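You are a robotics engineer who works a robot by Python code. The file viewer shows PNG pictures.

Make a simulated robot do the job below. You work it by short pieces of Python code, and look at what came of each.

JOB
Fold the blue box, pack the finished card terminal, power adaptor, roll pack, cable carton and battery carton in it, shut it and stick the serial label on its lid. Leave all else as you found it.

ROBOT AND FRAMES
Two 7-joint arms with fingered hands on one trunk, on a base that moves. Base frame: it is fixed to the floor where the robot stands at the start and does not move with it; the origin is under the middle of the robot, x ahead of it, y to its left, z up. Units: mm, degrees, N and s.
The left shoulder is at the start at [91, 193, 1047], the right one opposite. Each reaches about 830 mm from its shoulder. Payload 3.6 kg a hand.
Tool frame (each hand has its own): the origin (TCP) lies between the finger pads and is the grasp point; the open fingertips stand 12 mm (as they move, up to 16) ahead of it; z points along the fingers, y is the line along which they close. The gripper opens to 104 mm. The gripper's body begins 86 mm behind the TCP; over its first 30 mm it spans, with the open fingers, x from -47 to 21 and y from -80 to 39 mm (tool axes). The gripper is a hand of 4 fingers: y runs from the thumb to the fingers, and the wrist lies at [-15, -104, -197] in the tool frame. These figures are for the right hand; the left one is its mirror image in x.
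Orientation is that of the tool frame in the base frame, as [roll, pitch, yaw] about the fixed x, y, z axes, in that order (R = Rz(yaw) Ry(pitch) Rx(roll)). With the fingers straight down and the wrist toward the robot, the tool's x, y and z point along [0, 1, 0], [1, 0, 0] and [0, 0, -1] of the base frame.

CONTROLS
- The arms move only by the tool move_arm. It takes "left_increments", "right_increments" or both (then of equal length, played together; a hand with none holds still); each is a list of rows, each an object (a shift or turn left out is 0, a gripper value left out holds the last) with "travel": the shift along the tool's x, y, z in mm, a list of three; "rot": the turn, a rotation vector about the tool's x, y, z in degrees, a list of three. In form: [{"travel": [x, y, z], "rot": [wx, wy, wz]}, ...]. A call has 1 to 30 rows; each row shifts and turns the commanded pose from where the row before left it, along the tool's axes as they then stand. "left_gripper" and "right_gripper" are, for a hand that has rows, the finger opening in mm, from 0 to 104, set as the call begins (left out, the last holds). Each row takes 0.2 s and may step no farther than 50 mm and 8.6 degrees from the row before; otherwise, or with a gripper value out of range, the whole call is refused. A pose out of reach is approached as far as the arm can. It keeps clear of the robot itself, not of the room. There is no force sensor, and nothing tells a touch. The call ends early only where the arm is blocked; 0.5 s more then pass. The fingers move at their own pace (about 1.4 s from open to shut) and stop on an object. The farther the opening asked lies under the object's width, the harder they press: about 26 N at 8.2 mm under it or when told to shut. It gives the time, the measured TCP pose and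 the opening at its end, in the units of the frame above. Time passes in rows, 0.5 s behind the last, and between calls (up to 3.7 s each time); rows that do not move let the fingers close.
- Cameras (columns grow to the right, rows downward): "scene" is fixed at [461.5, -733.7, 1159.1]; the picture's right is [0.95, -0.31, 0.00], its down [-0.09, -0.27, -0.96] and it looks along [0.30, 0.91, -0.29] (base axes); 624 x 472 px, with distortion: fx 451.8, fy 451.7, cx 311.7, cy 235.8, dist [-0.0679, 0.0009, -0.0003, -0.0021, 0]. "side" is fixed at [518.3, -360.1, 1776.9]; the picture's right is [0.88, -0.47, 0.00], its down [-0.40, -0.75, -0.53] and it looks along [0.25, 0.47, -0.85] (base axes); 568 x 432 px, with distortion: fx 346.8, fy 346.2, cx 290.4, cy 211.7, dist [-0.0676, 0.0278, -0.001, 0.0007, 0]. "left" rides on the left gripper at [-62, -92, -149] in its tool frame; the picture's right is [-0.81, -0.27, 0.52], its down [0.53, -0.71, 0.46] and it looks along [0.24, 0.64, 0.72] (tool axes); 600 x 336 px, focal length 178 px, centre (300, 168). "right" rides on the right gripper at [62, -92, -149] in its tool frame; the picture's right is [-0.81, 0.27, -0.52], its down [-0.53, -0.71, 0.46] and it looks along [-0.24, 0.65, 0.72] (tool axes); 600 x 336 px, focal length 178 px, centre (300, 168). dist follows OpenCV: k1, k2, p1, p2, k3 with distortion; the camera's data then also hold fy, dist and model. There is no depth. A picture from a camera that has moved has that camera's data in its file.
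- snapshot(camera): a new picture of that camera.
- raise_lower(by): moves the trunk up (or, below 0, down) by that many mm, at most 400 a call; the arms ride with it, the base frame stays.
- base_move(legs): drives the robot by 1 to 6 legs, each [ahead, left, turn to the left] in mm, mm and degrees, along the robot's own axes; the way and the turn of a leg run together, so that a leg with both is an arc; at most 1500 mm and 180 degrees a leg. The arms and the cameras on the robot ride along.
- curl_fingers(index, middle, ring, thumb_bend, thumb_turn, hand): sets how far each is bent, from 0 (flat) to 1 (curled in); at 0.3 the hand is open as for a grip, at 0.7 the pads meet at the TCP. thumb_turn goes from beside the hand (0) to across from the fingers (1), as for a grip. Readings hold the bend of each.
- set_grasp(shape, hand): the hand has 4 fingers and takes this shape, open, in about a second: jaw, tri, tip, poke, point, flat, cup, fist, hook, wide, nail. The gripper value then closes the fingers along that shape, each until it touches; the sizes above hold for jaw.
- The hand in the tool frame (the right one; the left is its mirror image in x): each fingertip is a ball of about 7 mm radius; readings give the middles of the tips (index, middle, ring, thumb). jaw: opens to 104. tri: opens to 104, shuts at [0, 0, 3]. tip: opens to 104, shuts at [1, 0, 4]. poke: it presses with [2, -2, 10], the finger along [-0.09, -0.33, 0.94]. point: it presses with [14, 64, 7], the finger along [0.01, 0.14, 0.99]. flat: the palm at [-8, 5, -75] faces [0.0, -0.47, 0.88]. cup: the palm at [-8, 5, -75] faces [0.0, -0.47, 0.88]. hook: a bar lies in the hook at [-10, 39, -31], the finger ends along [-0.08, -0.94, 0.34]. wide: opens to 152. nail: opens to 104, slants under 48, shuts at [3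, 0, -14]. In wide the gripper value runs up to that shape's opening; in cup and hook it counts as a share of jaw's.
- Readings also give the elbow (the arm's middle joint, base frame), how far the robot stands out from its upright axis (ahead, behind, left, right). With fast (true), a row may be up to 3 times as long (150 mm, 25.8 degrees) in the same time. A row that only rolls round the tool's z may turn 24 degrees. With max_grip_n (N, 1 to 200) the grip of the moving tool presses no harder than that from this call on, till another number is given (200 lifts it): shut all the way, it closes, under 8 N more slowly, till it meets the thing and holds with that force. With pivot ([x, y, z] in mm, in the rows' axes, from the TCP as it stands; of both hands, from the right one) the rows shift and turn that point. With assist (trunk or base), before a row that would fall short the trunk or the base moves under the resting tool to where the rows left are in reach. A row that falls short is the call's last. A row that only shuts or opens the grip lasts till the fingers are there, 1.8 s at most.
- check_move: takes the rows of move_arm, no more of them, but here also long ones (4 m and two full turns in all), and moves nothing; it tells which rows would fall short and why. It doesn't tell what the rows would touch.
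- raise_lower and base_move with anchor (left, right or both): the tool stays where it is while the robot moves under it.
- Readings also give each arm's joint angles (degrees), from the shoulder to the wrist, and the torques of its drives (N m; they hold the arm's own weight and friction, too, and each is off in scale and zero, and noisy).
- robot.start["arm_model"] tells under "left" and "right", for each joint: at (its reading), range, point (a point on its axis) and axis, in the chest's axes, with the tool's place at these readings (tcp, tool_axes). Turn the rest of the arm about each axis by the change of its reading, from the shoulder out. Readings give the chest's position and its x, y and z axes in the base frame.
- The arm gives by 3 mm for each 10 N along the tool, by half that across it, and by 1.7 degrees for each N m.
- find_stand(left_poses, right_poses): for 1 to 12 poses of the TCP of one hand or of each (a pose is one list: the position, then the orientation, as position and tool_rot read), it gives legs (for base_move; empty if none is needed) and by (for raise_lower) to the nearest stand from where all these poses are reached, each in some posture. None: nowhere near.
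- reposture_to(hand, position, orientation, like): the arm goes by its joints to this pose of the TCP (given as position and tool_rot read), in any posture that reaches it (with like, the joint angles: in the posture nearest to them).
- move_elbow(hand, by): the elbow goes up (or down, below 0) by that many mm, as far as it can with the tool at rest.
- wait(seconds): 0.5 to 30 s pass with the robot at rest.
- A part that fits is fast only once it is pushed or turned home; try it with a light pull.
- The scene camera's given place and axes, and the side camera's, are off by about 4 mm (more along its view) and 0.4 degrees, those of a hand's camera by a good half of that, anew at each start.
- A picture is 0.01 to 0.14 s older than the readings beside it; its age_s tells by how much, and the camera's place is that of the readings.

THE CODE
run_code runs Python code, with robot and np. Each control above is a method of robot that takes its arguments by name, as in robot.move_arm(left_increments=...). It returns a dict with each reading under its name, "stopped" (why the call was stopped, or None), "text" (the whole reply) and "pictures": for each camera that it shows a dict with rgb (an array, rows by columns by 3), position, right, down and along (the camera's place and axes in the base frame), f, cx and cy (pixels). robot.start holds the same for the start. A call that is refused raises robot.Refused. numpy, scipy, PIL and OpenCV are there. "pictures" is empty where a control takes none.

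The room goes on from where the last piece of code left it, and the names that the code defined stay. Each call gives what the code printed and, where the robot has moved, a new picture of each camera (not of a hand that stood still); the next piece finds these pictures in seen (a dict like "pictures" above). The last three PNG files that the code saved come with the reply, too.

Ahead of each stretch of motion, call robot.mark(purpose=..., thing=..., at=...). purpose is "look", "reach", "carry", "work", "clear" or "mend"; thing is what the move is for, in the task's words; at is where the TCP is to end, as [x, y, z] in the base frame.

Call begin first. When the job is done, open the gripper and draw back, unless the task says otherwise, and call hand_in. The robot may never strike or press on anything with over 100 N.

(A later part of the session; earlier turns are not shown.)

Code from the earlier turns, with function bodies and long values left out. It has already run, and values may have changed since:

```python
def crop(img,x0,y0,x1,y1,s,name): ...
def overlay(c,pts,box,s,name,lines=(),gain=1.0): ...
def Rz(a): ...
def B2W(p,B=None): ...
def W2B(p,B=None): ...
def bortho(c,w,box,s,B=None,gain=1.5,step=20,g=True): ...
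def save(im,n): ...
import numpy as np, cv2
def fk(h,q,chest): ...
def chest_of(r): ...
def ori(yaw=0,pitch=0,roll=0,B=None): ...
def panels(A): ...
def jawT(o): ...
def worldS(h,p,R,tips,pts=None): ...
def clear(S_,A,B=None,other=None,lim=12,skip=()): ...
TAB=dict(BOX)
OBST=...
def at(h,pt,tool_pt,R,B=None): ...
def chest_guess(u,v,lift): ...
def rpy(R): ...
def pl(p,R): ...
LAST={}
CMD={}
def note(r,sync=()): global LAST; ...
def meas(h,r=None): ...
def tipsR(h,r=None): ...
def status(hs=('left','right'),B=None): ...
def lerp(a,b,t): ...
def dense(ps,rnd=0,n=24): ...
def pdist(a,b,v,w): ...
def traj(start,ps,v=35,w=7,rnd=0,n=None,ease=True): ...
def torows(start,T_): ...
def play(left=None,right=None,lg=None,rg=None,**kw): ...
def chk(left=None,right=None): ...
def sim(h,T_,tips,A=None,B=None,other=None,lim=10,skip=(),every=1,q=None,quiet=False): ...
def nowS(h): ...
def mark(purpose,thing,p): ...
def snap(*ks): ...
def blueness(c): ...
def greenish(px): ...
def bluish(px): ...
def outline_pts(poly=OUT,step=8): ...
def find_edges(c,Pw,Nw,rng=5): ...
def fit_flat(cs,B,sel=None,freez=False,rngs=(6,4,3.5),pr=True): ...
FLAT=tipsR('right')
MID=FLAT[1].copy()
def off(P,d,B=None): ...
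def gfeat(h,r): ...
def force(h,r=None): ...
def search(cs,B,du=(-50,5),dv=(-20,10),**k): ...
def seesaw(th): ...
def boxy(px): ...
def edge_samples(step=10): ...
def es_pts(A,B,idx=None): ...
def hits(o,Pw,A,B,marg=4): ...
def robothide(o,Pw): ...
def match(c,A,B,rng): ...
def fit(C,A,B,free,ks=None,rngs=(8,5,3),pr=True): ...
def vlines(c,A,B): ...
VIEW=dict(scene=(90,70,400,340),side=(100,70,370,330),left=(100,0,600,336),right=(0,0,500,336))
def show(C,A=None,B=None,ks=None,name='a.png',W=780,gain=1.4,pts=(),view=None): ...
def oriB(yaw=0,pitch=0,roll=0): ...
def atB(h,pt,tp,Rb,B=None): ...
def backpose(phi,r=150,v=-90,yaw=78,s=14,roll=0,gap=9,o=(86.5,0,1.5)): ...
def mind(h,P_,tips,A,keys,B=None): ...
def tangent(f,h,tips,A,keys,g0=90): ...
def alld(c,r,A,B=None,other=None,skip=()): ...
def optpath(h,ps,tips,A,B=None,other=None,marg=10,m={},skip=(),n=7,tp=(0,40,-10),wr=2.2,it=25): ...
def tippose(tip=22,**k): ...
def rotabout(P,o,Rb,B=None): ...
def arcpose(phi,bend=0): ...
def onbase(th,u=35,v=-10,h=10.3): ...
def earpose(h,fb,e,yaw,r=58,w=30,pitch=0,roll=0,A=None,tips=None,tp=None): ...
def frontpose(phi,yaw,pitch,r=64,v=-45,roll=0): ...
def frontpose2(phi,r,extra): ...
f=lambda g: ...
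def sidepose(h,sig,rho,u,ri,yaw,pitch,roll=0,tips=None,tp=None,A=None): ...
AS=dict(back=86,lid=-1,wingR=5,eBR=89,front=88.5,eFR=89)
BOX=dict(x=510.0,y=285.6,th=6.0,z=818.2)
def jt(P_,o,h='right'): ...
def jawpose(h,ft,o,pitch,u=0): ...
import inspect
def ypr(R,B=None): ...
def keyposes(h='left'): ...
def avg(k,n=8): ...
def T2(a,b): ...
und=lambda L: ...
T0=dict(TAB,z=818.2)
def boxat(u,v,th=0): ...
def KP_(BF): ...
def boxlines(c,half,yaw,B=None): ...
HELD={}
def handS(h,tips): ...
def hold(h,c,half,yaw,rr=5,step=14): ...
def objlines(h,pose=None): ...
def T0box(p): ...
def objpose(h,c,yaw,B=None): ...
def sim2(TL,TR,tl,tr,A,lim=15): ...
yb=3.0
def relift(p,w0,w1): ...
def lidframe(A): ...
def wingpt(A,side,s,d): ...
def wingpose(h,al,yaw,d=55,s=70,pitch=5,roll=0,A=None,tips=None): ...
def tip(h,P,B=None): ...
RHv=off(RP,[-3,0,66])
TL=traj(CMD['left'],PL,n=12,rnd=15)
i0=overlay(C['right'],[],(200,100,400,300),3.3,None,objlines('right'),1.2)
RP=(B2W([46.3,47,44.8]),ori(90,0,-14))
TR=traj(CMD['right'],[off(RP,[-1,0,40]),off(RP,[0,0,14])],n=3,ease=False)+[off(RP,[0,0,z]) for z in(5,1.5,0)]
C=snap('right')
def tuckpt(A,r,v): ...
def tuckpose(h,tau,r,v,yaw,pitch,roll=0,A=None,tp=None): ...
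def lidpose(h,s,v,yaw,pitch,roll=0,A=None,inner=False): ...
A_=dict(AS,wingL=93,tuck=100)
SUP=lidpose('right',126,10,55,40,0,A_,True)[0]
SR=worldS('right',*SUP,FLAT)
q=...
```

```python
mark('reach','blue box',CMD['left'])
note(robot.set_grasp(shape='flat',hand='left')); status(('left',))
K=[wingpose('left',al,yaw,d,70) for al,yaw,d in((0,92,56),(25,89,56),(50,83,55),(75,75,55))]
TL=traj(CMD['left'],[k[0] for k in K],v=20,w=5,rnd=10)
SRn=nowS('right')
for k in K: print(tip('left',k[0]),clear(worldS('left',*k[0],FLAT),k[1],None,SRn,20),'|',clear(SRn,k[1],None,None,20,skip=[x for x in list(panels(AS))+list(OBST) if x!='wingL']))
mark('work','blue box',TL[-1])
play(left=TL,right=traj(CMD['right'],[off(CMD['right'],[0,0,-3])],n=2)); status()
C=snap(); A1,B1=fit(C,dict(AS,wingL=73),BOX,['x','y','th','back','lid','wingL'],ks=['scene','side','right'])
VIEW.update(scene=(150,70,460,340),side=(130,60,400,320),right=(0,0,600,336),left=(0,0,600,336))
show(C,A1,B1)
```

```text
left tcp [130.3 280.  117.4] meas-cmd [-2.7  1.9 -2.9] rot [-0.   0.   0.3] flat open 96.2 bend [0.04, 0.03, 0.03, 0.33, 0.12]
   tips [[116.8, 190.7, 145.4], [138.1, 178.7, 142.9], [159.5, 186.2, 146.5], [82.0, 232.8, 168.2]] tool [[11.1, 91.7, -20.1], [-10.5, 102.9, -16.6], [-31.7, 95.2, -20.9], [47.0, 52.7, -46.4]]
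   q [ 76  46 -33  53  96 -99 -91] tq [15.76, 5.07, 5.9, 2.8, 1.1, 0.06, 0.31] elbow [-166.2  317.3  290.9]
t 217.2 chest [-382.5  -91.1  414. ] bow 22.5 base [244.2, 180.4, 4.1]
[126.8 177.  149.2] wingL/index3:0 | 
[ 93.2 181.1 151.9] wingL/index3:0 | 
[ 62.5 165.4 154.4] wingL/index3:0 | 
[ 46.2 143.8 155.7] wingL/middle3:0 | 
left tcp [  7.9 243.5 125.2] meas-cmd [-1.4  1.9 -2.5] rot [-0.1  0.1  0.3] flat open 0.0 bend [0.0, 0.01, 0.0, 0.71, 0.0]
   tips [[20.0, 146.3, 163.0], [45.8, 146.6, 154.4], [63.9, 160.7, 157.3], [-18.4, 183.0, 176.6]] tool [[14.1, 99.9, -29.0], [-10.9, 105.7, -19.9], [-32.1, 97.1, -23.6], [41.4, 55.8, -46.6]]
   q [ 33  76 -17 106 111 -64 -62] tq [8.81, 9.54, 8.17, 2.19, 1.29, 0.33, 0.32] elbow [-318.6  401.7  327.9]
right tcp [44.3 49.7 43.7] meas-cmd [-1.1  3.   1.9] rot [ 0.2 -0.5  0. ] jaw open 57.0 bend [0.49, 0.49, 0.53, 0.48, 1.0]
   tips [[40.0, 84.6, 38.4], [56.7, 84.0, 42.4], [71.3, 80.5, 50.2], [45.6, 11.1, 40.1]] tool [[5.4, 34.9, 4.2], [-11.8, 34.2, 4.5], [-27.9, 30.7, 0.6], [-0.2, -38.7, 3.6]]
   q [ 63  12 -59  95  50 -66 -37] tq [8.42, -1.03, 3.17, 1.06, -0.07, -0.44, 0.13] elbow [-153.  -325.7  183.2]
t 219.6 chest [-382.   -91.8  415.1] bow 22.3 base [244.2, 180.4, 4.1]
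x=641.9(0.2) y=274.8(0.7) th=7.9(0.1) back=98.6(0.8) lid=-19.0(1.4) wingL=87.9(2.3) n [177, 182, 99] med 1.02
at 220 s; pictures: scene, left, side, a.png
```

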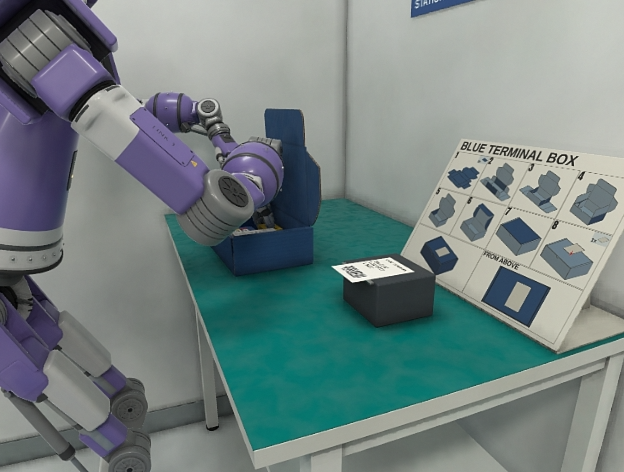

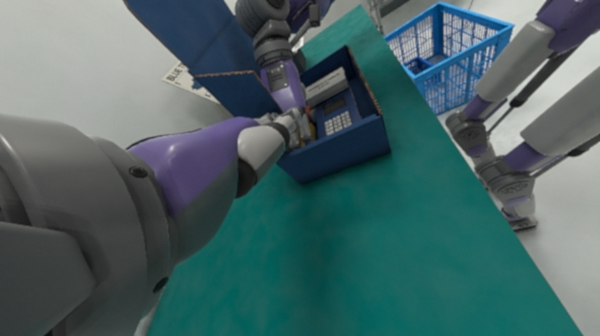

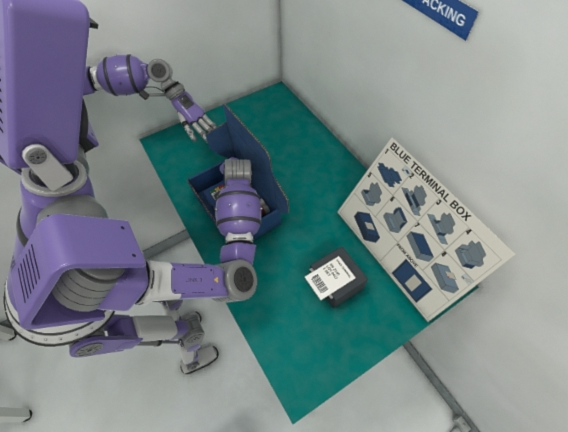

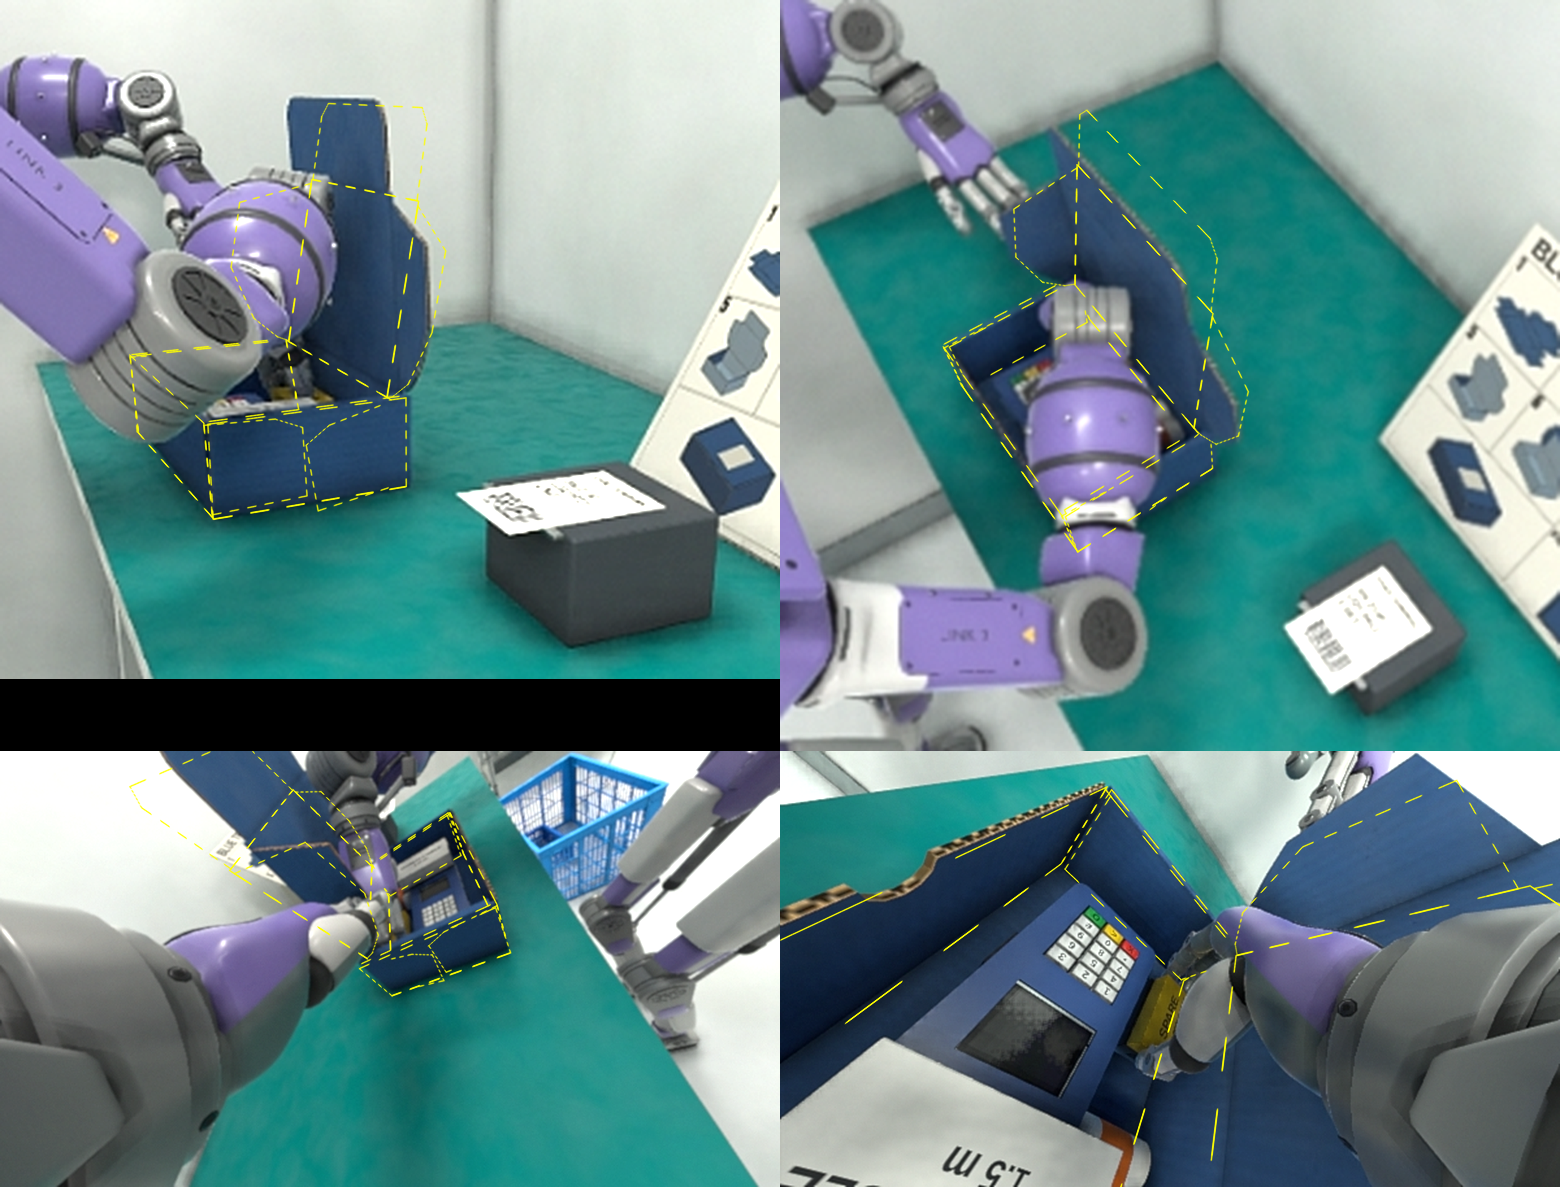

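```python
A1,B1=fit(C,dict(AS,back=89,lid=3,wingL=70),BOX,['back','lid','wingL','tuck','wingR'],rngs=(8,6,4))
A1,B1=fit(C,A1,BOX,['x','y','th','back','lid','wingL','tuck','wingR'],rngs=(4,3))
show(C,A1,B1)
print(clear(nowS('right'),A1,B1,None,15))
el=np.array(LAST['left_elbow']); print(W2B(el,TAB))
pts=fk('left',LAST['left_joint angles'],chest_of(LAST)); print('elbow axis',pts[3][3]@Rz(TAB['th']))
save(np.hstack([overlay(C['side'],[list(el)+[50]],(60,20,200,140),5,None,(),1.2),overlay(C['scene'],[list(el)+[50]],(80,60,220,180),5,None,(),1.2)]),'b.png')
```

```text
back=93.8(0.7) lid=-1.7(1.1) wingL=73.2(0.8) tuck=-0.2(1.0) wingR=1.4(0.6) n [214, 227, 222, 119] med 0.98
x=642.6(0.2) y=269.6(0.3) th=7.8(0.1) back=91.6(0.6) lid=0.4(1.0) wingL=73.1(0.9) tuck=1.9(1.0) wingR=5.5(0.7) n [212, 228, 218, 122] med 0.84
battery/middle3:-4 back/ring3:2 adaptor/index3:5 lid/ring2:6 tuck/wrist:9 terminal/index2:11 innerL/middle1:12
[-318.6  401.7  327.9]
elbow axis [-0.1 -0.2 -1. ]
at 220 s; pictures: a.png, b.png
```

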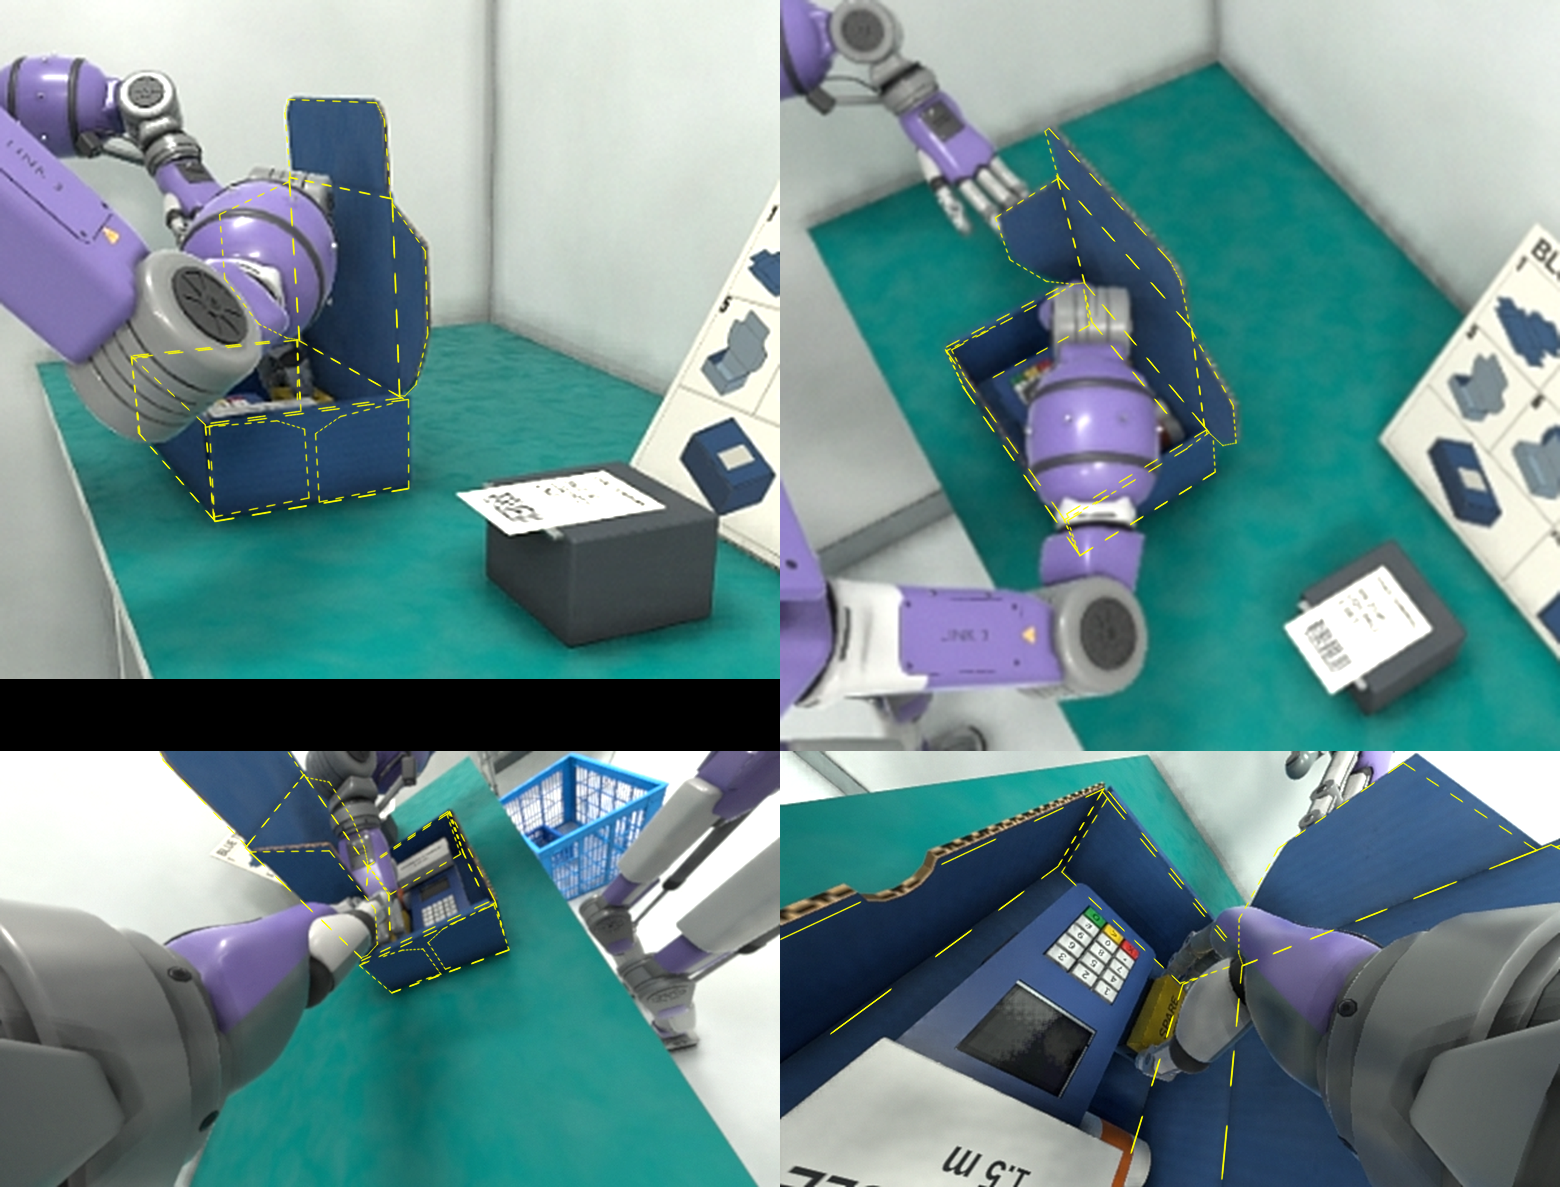

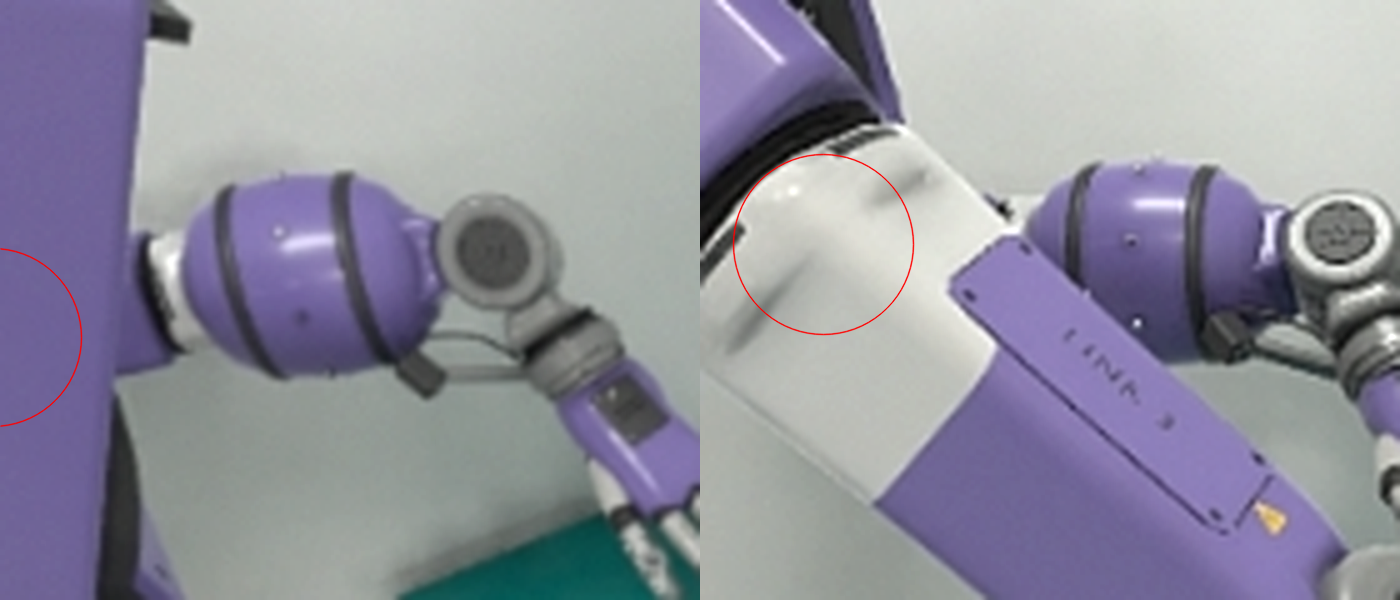

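```python
BOX.update(x=643.3,y=269.7,th=7.3); AS.update(back=91,lid=1,wingL=73,tuck=1,wingR=5)
R1=off(CMD['right'],[-5,0,35]); R2=(B2W([18,28,122]),ori(84,6,-12))
TR=[off(CMD['right'],[0,0,2])]*3+traj(off(CMD['right'],[0,0,2]),[R1,R2],n=5,rnd=15)
sim('right',TR[2:],jawT(74),AS,other=nowS('left'),lim=14)
mark('clear','battery carton',R2)
play(right=TR,rg=75); status()
def rebase(b0,b1,hs):
    Q=Rz(b1[2]-b0[2])
    for h in hs: CMD[h]=(Q@(CMD[h][0]-np.array([b0[0],b0[1],0]))+np.array([b1[0],b1[1],0]),Q@CMD[h][1])
b0=LAST['robot x, y, heading']; dl=CMD['left'][0]-meas('left')[0]
mark('work','blue box',CMD['left'])
r=note(robot.base_move(legs=[[0,-45,0]],anchor='left')); rebase(b0,r['robot x, y, heading'],['right']); status()
C=snap(); A1,B1=fit(C,AS,BOX,['x','y','th','back','lid','wingL'],rngs=(8,5,3))
show(C,A1,B1)
```

```text
0 e0 [ 49   0 -39  95  38 -81 -51] battery/middle3:2 back/ring3:3 lid/wrist:7 tuck/wrist:8 adaptor/index3:9 innerL/middle1:10 terminal/index2:12
1 e0 [ 50   0 -39  96  38 -83 -50] battery/index3:3 back/ring3:5 lid/ring2:8 tuck/wrist:9 innerL/middle2:11 terminal/index3:13
2 e0 [ 51   0 -38 100  39 -86 -48] lid/ring3:9 back/ring3:9 tuck/wrist:12
3 e0 [ 50   2 -37 105  41 -87 -44] 
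4 e0 [ 50   4 -36 110  43 -88 -40] 
5 e0 [ 50   4 -36 111  44 -89 -38] 
left tcp [  9.9 243.  126.1] meas-cmd [-1.8  1.5 -1.6] rot [-0.2  0.   0.2] flat open 96.1 bend [0.01, 0.01, 0.0, 0.7, 0.0]
   tips [[22.7, 150.4, 157.6], [46.9, 145.8, 155.5], [65.1, 159.8, 158.3], [-14.9, 181.3, 178.4]] tool [[11.3, 95.3, -22.9], [-10.9, 105.7, -19.9], [-32.1, 97.1, -23.6], [39.8, 57.9, -47.2]]
   q [ 32  76 -17 106 111 -64 -62] tq [8.61, 10.89, 7.74, 2.18, 0.93, 0.28, 0.29] elbow [-322.5  400.9  328.6]
right tcp [ 15.9  30.9 120. ] meas-cmd [-2.1  2.9 -2. ] rot [ 0.1  0.2 -0.1] jaw open 74.3 bend [0.41, 0.41, 0.41, 0.42, 0.99]
   tips [[14.9, 76.9, 119.7], [31.1, 75.0, 123.6], [47.2, 72.7, 130.4], [12.0, -14.9, 112.3]] tool [[5.8, 45.4, 3.9], [-11.0, 45.3, 3.5], [-28.3, 45.1, 0.1], [0.6, -46.6, 2.8]]
   q [ 62  18 -52 112  53 -74 -25] tq [11.21, -2.25, 5.45, 2.64, 0.11, 0.47, 0.06] elbow [-155.6 -356.2  185.6]
t 221.8 chest [-381.6  -91.8  415.1] bow 22.4 base [244.2, 180.4, 4.1]
left tcp [ 10.9 244.1 124.9] meas-cmd [-0.7  2.6 -2.8] rot [-0. -0. -0.] flat open 0.0 bend [0.0, 0.01, 0.0, 0.7, 0.0]
   tips [[22.6, 150.5, 157.7], [47.6, 146.6, 153.9], [65.8, 160.6, 156.9], [-14.1, 182.2, 177.0]] tool [[12.3, 96.0, -24.5], [-10.9, 105.7, -19.9], [-32.1, 97.1, -23.6], [39.8, 57.9, -47.2]]
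   q [ 30  80 -15  99 118 -67 -71] tq [8.88, 11.16, 7.73, 1.61, 1.22, 0.23, 0.34] elbow [-323.2  364.9  348.4]
right tcp [ 13.7 -12.7 120.3] meas-cmd [-3.   3.8 -1.7] rot [0.  0.3 0.2] jaw open 74.3 bend [0.41, 0.41, 0.41, 0.42, 0.99]
   tips [[12.6, 33.2, 120.0], [28.9, 31.3, 123.8], [45.0, 29.1, 130.6], [9.8, -58.6, 112.7]] tool [[5.8, 45.4, 3.9], [-11.0, 45.3, 3.5], [-28.3, 45.1, 0.1], [0.6, -46.6, 2.8]]
   q [ 63  17 -52 112  54 -74 -24] tq [10.82, -2.05, 5.33, 2.97, -0.02, 0.56, 0.02] elbow [-151.5 -398.6  183.7]
t 223.6 chest [-380.3 -135.1  413.6] bow 22.7 base [248.1, 137.5, 3.9]
x=642.1(0.2) y=269.7(0.3) th=7.7(0.1) back=91.9(0.5) lid=-0.1(0.8) wingL=67.2(0.8) n [144, 196, 230, 162] med 0.94
at 224 s; pictures: scene, right, side, a.png
```

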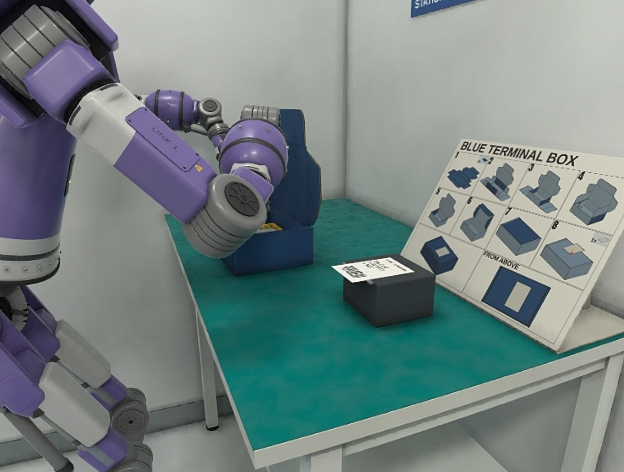

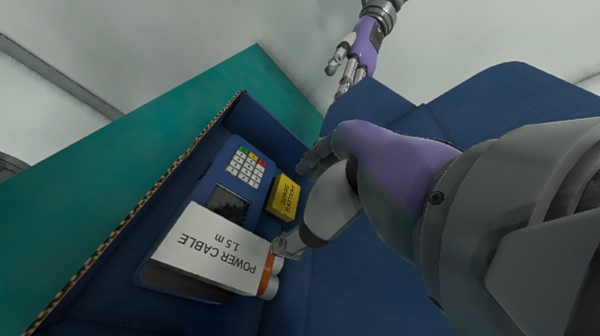

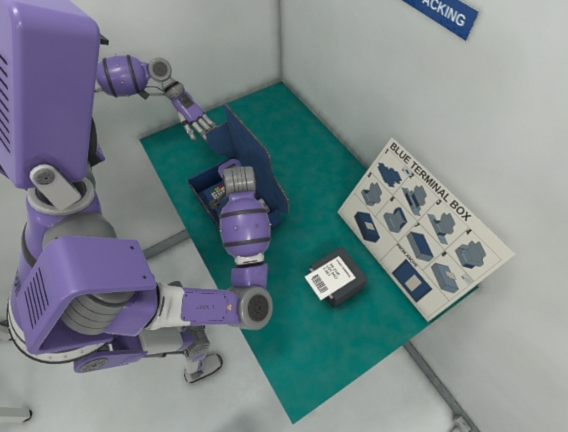

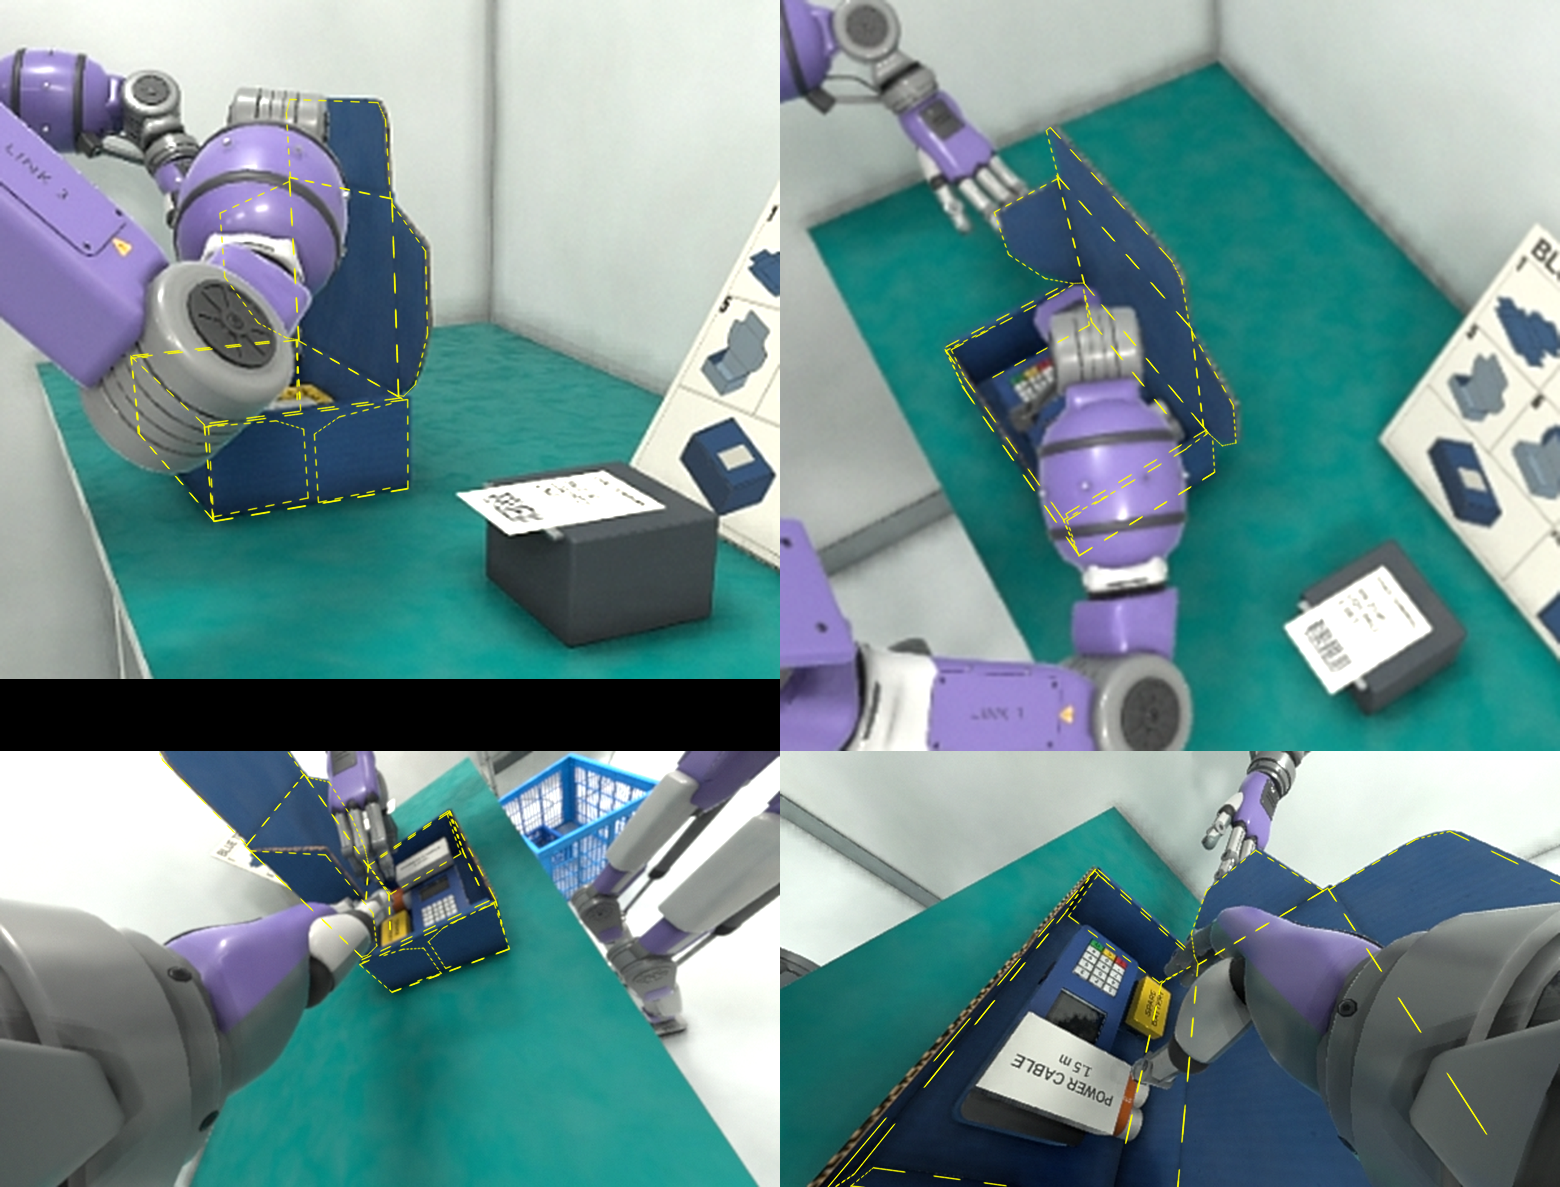

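```python
import inspect
C=snap('scene','side','left','right')
print(type(C), C.keys() if isinstance(C,dict) else len(C))
from PIL import Image
for k in ['scene','side']:
    im=Image.fromarray(C[k]['rgb']); im=im.resize((im.width*2,im.height*2),Image.LANCZOS); im.save(f'/tmp/cur_{k}.png')
status()
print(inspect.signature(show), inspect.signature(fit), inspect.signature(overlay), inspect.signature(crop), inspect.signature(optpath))
```

```text
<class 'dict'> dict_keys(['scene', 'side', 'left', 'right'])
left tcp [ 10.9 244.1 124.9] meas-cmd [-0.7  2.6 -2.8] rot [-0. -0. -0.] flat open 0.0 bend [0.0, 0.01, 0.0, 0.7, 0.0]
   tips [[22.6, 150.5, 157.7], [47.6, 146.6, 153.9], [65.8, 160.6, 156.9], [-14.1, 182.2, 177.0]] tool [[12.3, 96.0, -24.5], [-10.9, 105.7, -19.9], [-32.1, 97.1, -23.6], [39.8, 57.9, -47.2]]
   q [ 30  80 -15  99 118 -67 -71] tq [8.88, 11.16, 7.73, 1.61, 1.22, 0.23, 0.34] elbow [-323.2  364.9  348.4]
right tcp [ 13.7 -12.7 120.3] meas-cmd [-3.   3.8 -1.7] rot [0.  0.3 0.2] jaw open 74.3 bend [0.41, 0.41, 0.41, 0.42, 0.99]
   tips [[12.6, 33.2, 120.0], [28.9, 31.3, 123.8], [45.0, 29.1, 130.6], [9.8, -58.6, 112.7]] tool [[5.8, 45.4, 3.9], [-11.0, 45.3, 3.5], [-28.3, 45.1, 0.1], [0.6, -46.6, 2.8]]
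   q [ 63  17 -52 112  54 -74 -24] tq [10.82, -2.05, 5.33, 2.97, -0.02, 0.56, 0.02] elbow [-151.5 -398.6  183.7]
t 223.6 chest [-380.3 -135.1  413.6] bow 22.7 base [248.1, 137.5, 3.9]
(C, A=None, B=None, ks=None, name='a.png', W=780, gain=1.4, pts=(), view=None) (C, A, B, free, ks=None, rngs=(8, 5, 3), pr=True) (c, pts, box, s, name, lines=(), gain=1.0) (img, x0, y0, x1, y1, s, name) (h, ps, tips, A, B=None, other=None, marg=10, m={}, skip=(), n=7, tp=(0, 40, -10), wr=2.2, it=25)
at 224 s; pictures: cur_scene.png, cur_side.png
```

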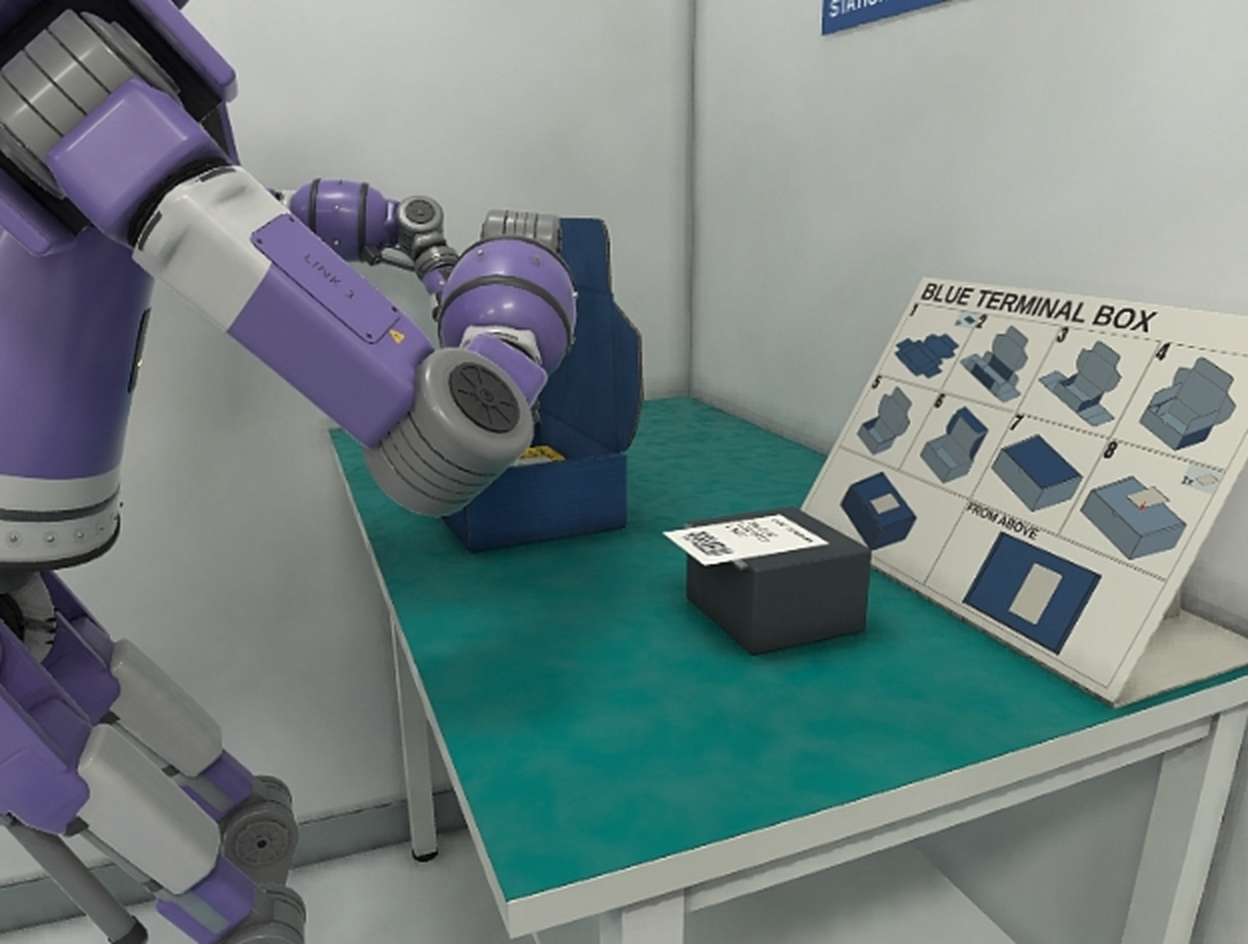

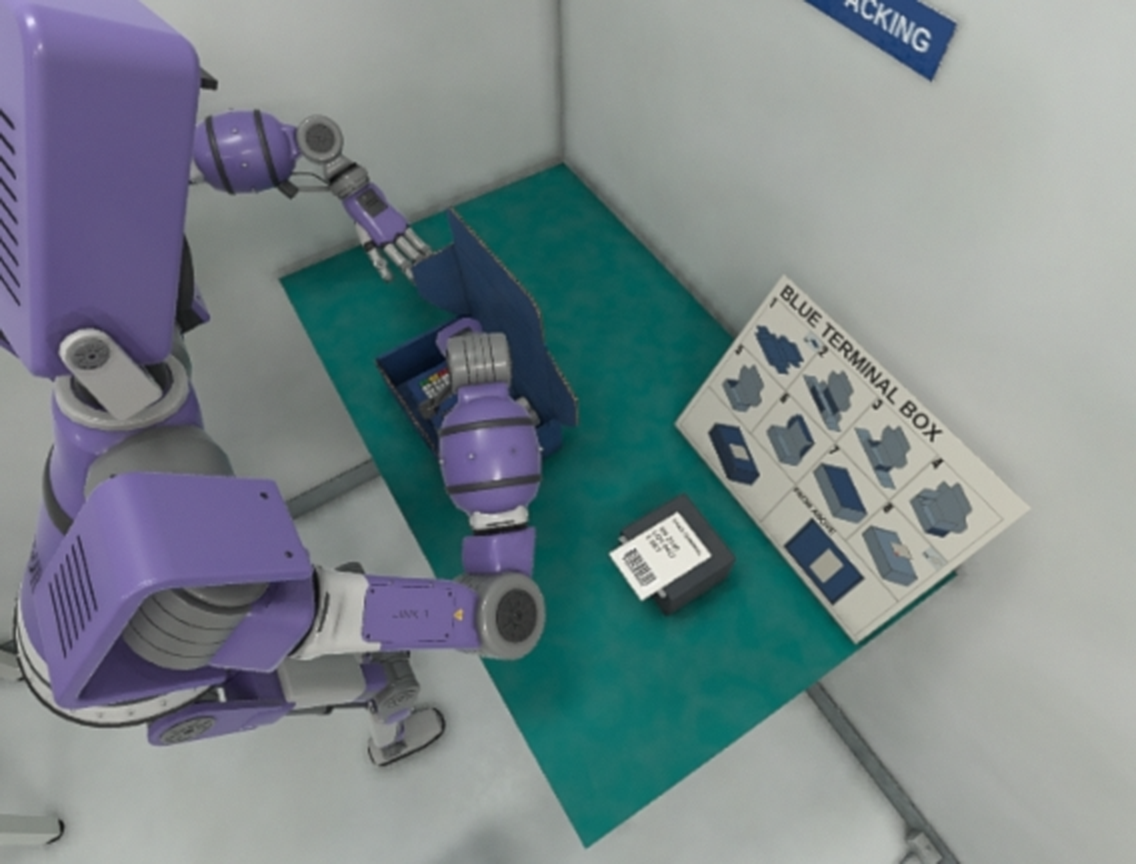

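```python
show(C,AS,BOX)
for k in ['left','right']:
    im=Image.fromarray(C[k]['rgb']); im=im.resize((im.width*2,im.height*2),Image.LANCZOS); im.save(f'/tmp/cur_{k}.png')
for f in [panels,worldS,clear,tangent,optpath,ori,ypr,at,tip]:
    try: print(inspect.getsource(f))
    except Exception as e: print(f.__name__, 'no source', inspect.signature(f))
print(FLAT, MID)
print(OBST)
```

```text
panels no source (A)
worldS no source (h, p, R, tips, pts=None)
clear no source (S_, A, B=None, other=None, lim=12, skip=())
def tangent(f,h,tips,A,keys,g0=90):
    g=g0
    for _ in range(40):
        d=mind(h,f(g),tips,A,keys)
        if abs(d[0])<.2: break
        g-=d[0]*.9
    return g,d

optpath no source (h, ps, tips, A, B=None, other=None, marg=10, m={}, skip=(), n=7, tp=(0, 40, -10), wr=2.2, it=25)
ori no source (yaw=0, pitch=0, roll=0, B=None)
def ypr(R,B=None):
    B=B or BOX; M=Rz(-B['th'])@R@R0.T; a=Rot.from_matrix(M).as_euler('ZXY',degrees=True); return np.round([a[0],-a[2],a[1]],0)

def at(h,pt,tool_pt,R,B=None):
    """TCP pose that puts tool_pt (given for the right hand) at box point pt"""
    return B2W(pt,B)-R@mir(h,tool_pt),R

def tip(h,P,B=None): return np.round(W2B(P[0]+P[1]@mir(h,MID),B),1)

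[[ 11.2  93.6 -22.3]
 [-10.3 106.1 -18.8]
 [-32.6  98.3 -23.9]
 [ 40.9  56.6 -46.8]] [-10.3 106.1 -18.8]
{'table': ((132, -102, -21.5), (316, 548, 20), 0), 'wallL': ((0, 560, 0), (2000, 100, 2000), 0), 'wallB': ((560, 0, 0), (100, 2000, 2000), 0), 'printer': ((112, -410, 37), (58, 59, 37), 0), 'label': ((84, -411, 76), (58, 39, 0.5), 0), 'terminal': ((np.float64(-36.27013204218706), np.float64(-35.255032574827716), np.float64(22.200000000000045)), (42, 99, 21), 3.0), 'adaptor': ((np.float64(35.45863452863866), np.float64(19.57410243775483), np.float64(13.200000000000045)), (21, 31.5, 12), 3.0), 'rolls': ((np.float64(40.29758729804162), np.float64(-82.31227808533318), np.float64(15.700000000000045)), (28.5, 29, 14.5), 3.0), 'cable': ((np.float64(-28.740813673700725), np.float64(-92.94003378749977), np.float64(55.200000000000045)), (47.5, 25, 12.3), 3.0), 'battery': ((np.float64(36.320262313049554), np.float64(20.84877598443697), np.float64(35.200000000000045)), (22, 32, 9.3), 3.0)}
at 224 s; pictures: a.png, cur_left.png, cur_right.png
```

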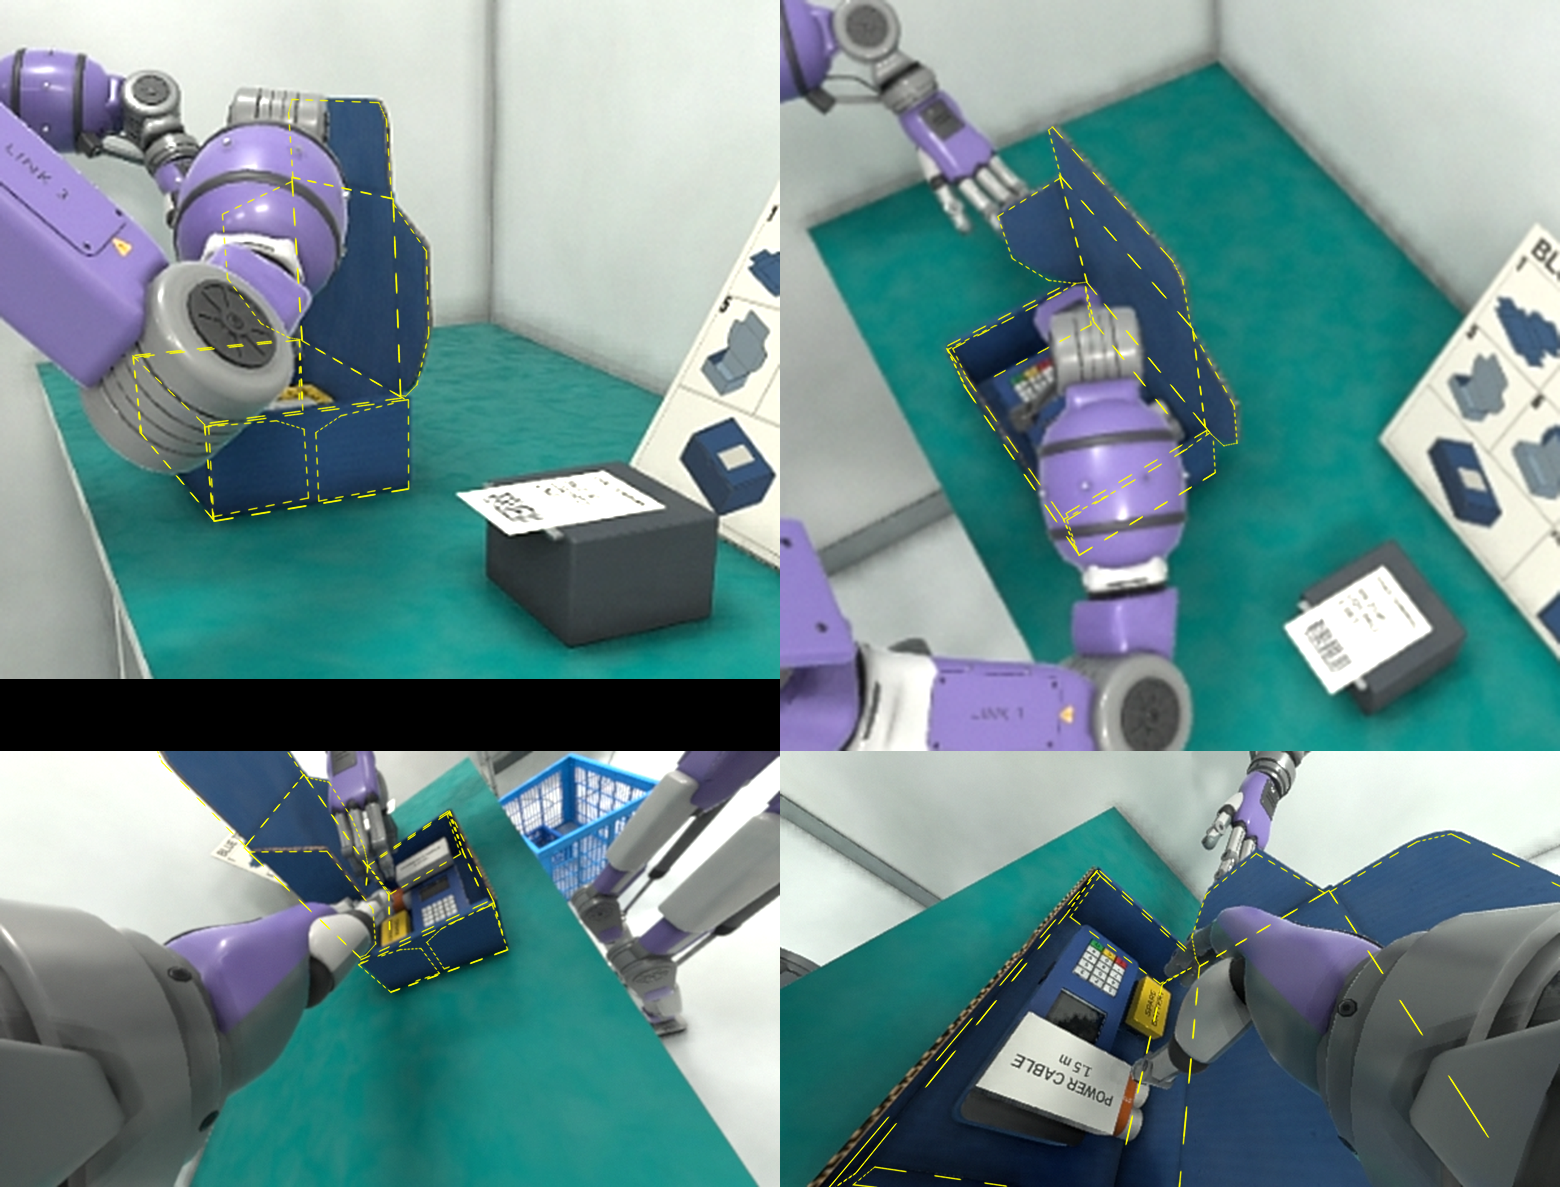

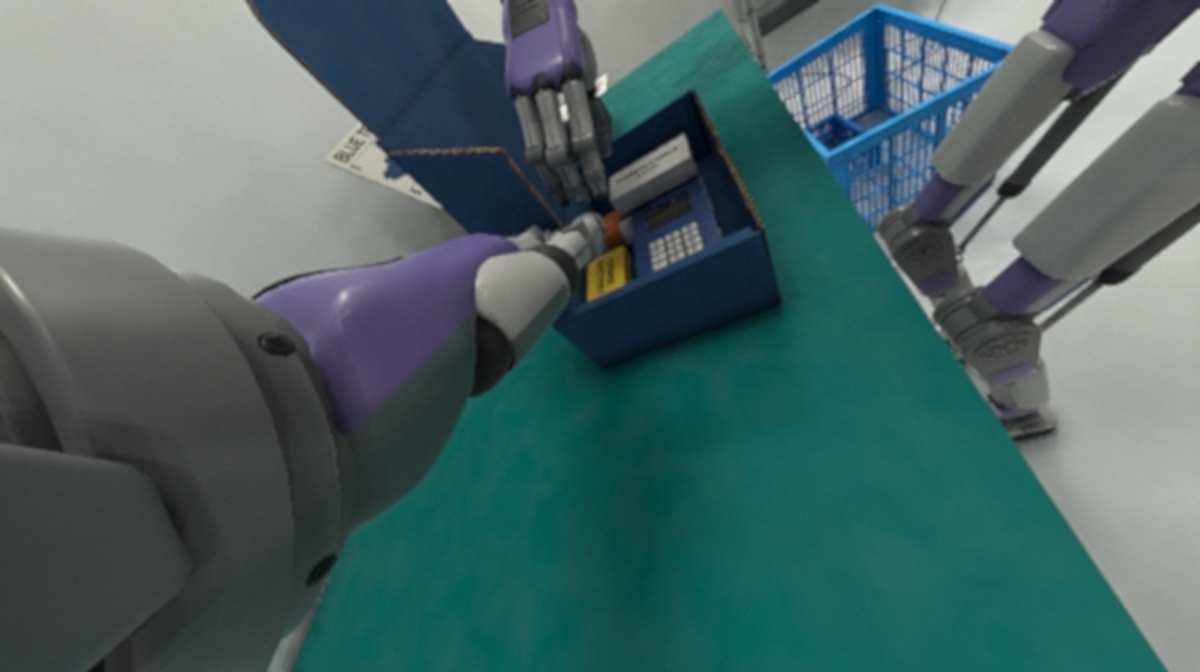

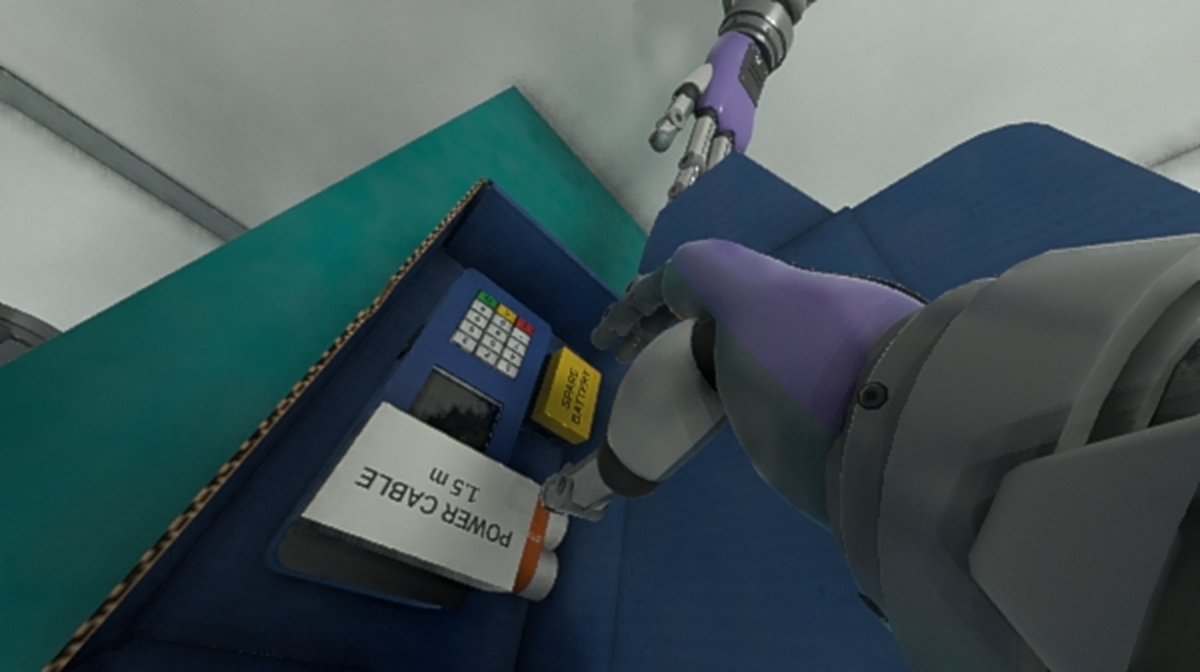

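```python
A1=dict(AS); 
SUP=lidpose('right',126,10,55,40,0,A1,True)[0]
print('SUP tcp',W2B(SUP[0]).round(1),'tip',tip('right',SUP))
PRE=at('right',[52,-12,205],MID,ori(60,32,0))
print('PRE tcp',W2B(PRE[0]).round(1), 'thumb',W2B(PRE[0]+PRE[1]@[0,-46,3]).round(1))
Ls=[]
for al,yaw,bk,ld in[(95,68,90,0),(120,60,88,0),(135,57,87,-1),(150,54,86.5,-2)]:
    A=dict(AS,back=bk,lid=ld); P,Aw,dd=wingpose('left',al,yaw,55,70,A=A); Ls.append(P); print(al,tip('left',P),dd)
TL=traj(CMD['left'],Ls,v=14,w=5,rnd=10)
TR=traj(CMD['right'],[PRE],v=25,w=7,n=len(TL))
print(len(TL),len(TR))
Aseq=[dict(AS,wingL=a,back=b) for a,b in zip(np.linspace(73,150,len(TL)),np.linspace(91,86.5,len(TL)))]
sim2(TL,TR,FLAT,jawT(74),Aseq,lim=18)
print(chk(TL,TR))
```

```text
SUP tcp [ 10.8 -40.8 124.6] tip [ 59.   10.  207.2]
PRE tcp [  3.1 -76.1 132.8] thumb [ -15.6 -108.6  105.9]
95 [ 30.9 125.  152. ] (np.float64(0.041200000000015), 'wingL', np.str_('middle3'))
120 [ 39.7 101.2 153.7] (np.float64(0.041200000000038095), 'wingL', np.str_('middle3'))
135 [ 50.6  88.4 154.9] (np.float64(0.04120000000006829), 'wingL', np.str_('middle3'))
150 [ 62.1  78.4 155. ] (np.float64(0.04005234235081456), 'wingL', np.str_('ring3'))
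9 9
0 L e0 wingL/index3:-2 | R e0 
1 L e0 wingL/middle3:-2 | R e0 
2 L e0 wingL/middle3:-0 | R e0 
3 L e0 wingL/middle3:-0 | R e0 
4 L e0 wingL/middle3:-1 | R e0 
5 L e0 wingL/middle3:-2 | R e0 
6 L e0 wingL/middle3:-5 | R e0 
7 L e0 wingL/middle3:-8 lid/ring3:12 | R e0 
8 L e0 wingL/ring3:-3 lid/ring3:11 | R e0 
left check: every row is in reach
left fingertips at the last pose, as now bent (base frame): [[671.0, 351.0, 977.0], [695.0, 359.0, 973.0], [704.0, 379.0, 976.0], [623.0, 361.0, 996.0]]
right check: every row is in reach
right fingertips at the last pose, as now bent (base frame): [[663.0, 237.0, 970.0], [679.0, 230.0, 970.0], [694.0, 222.0, 973.0], [639.0, 163.0, 922.0]]
None
at 224 s; pictures: scene, side
```

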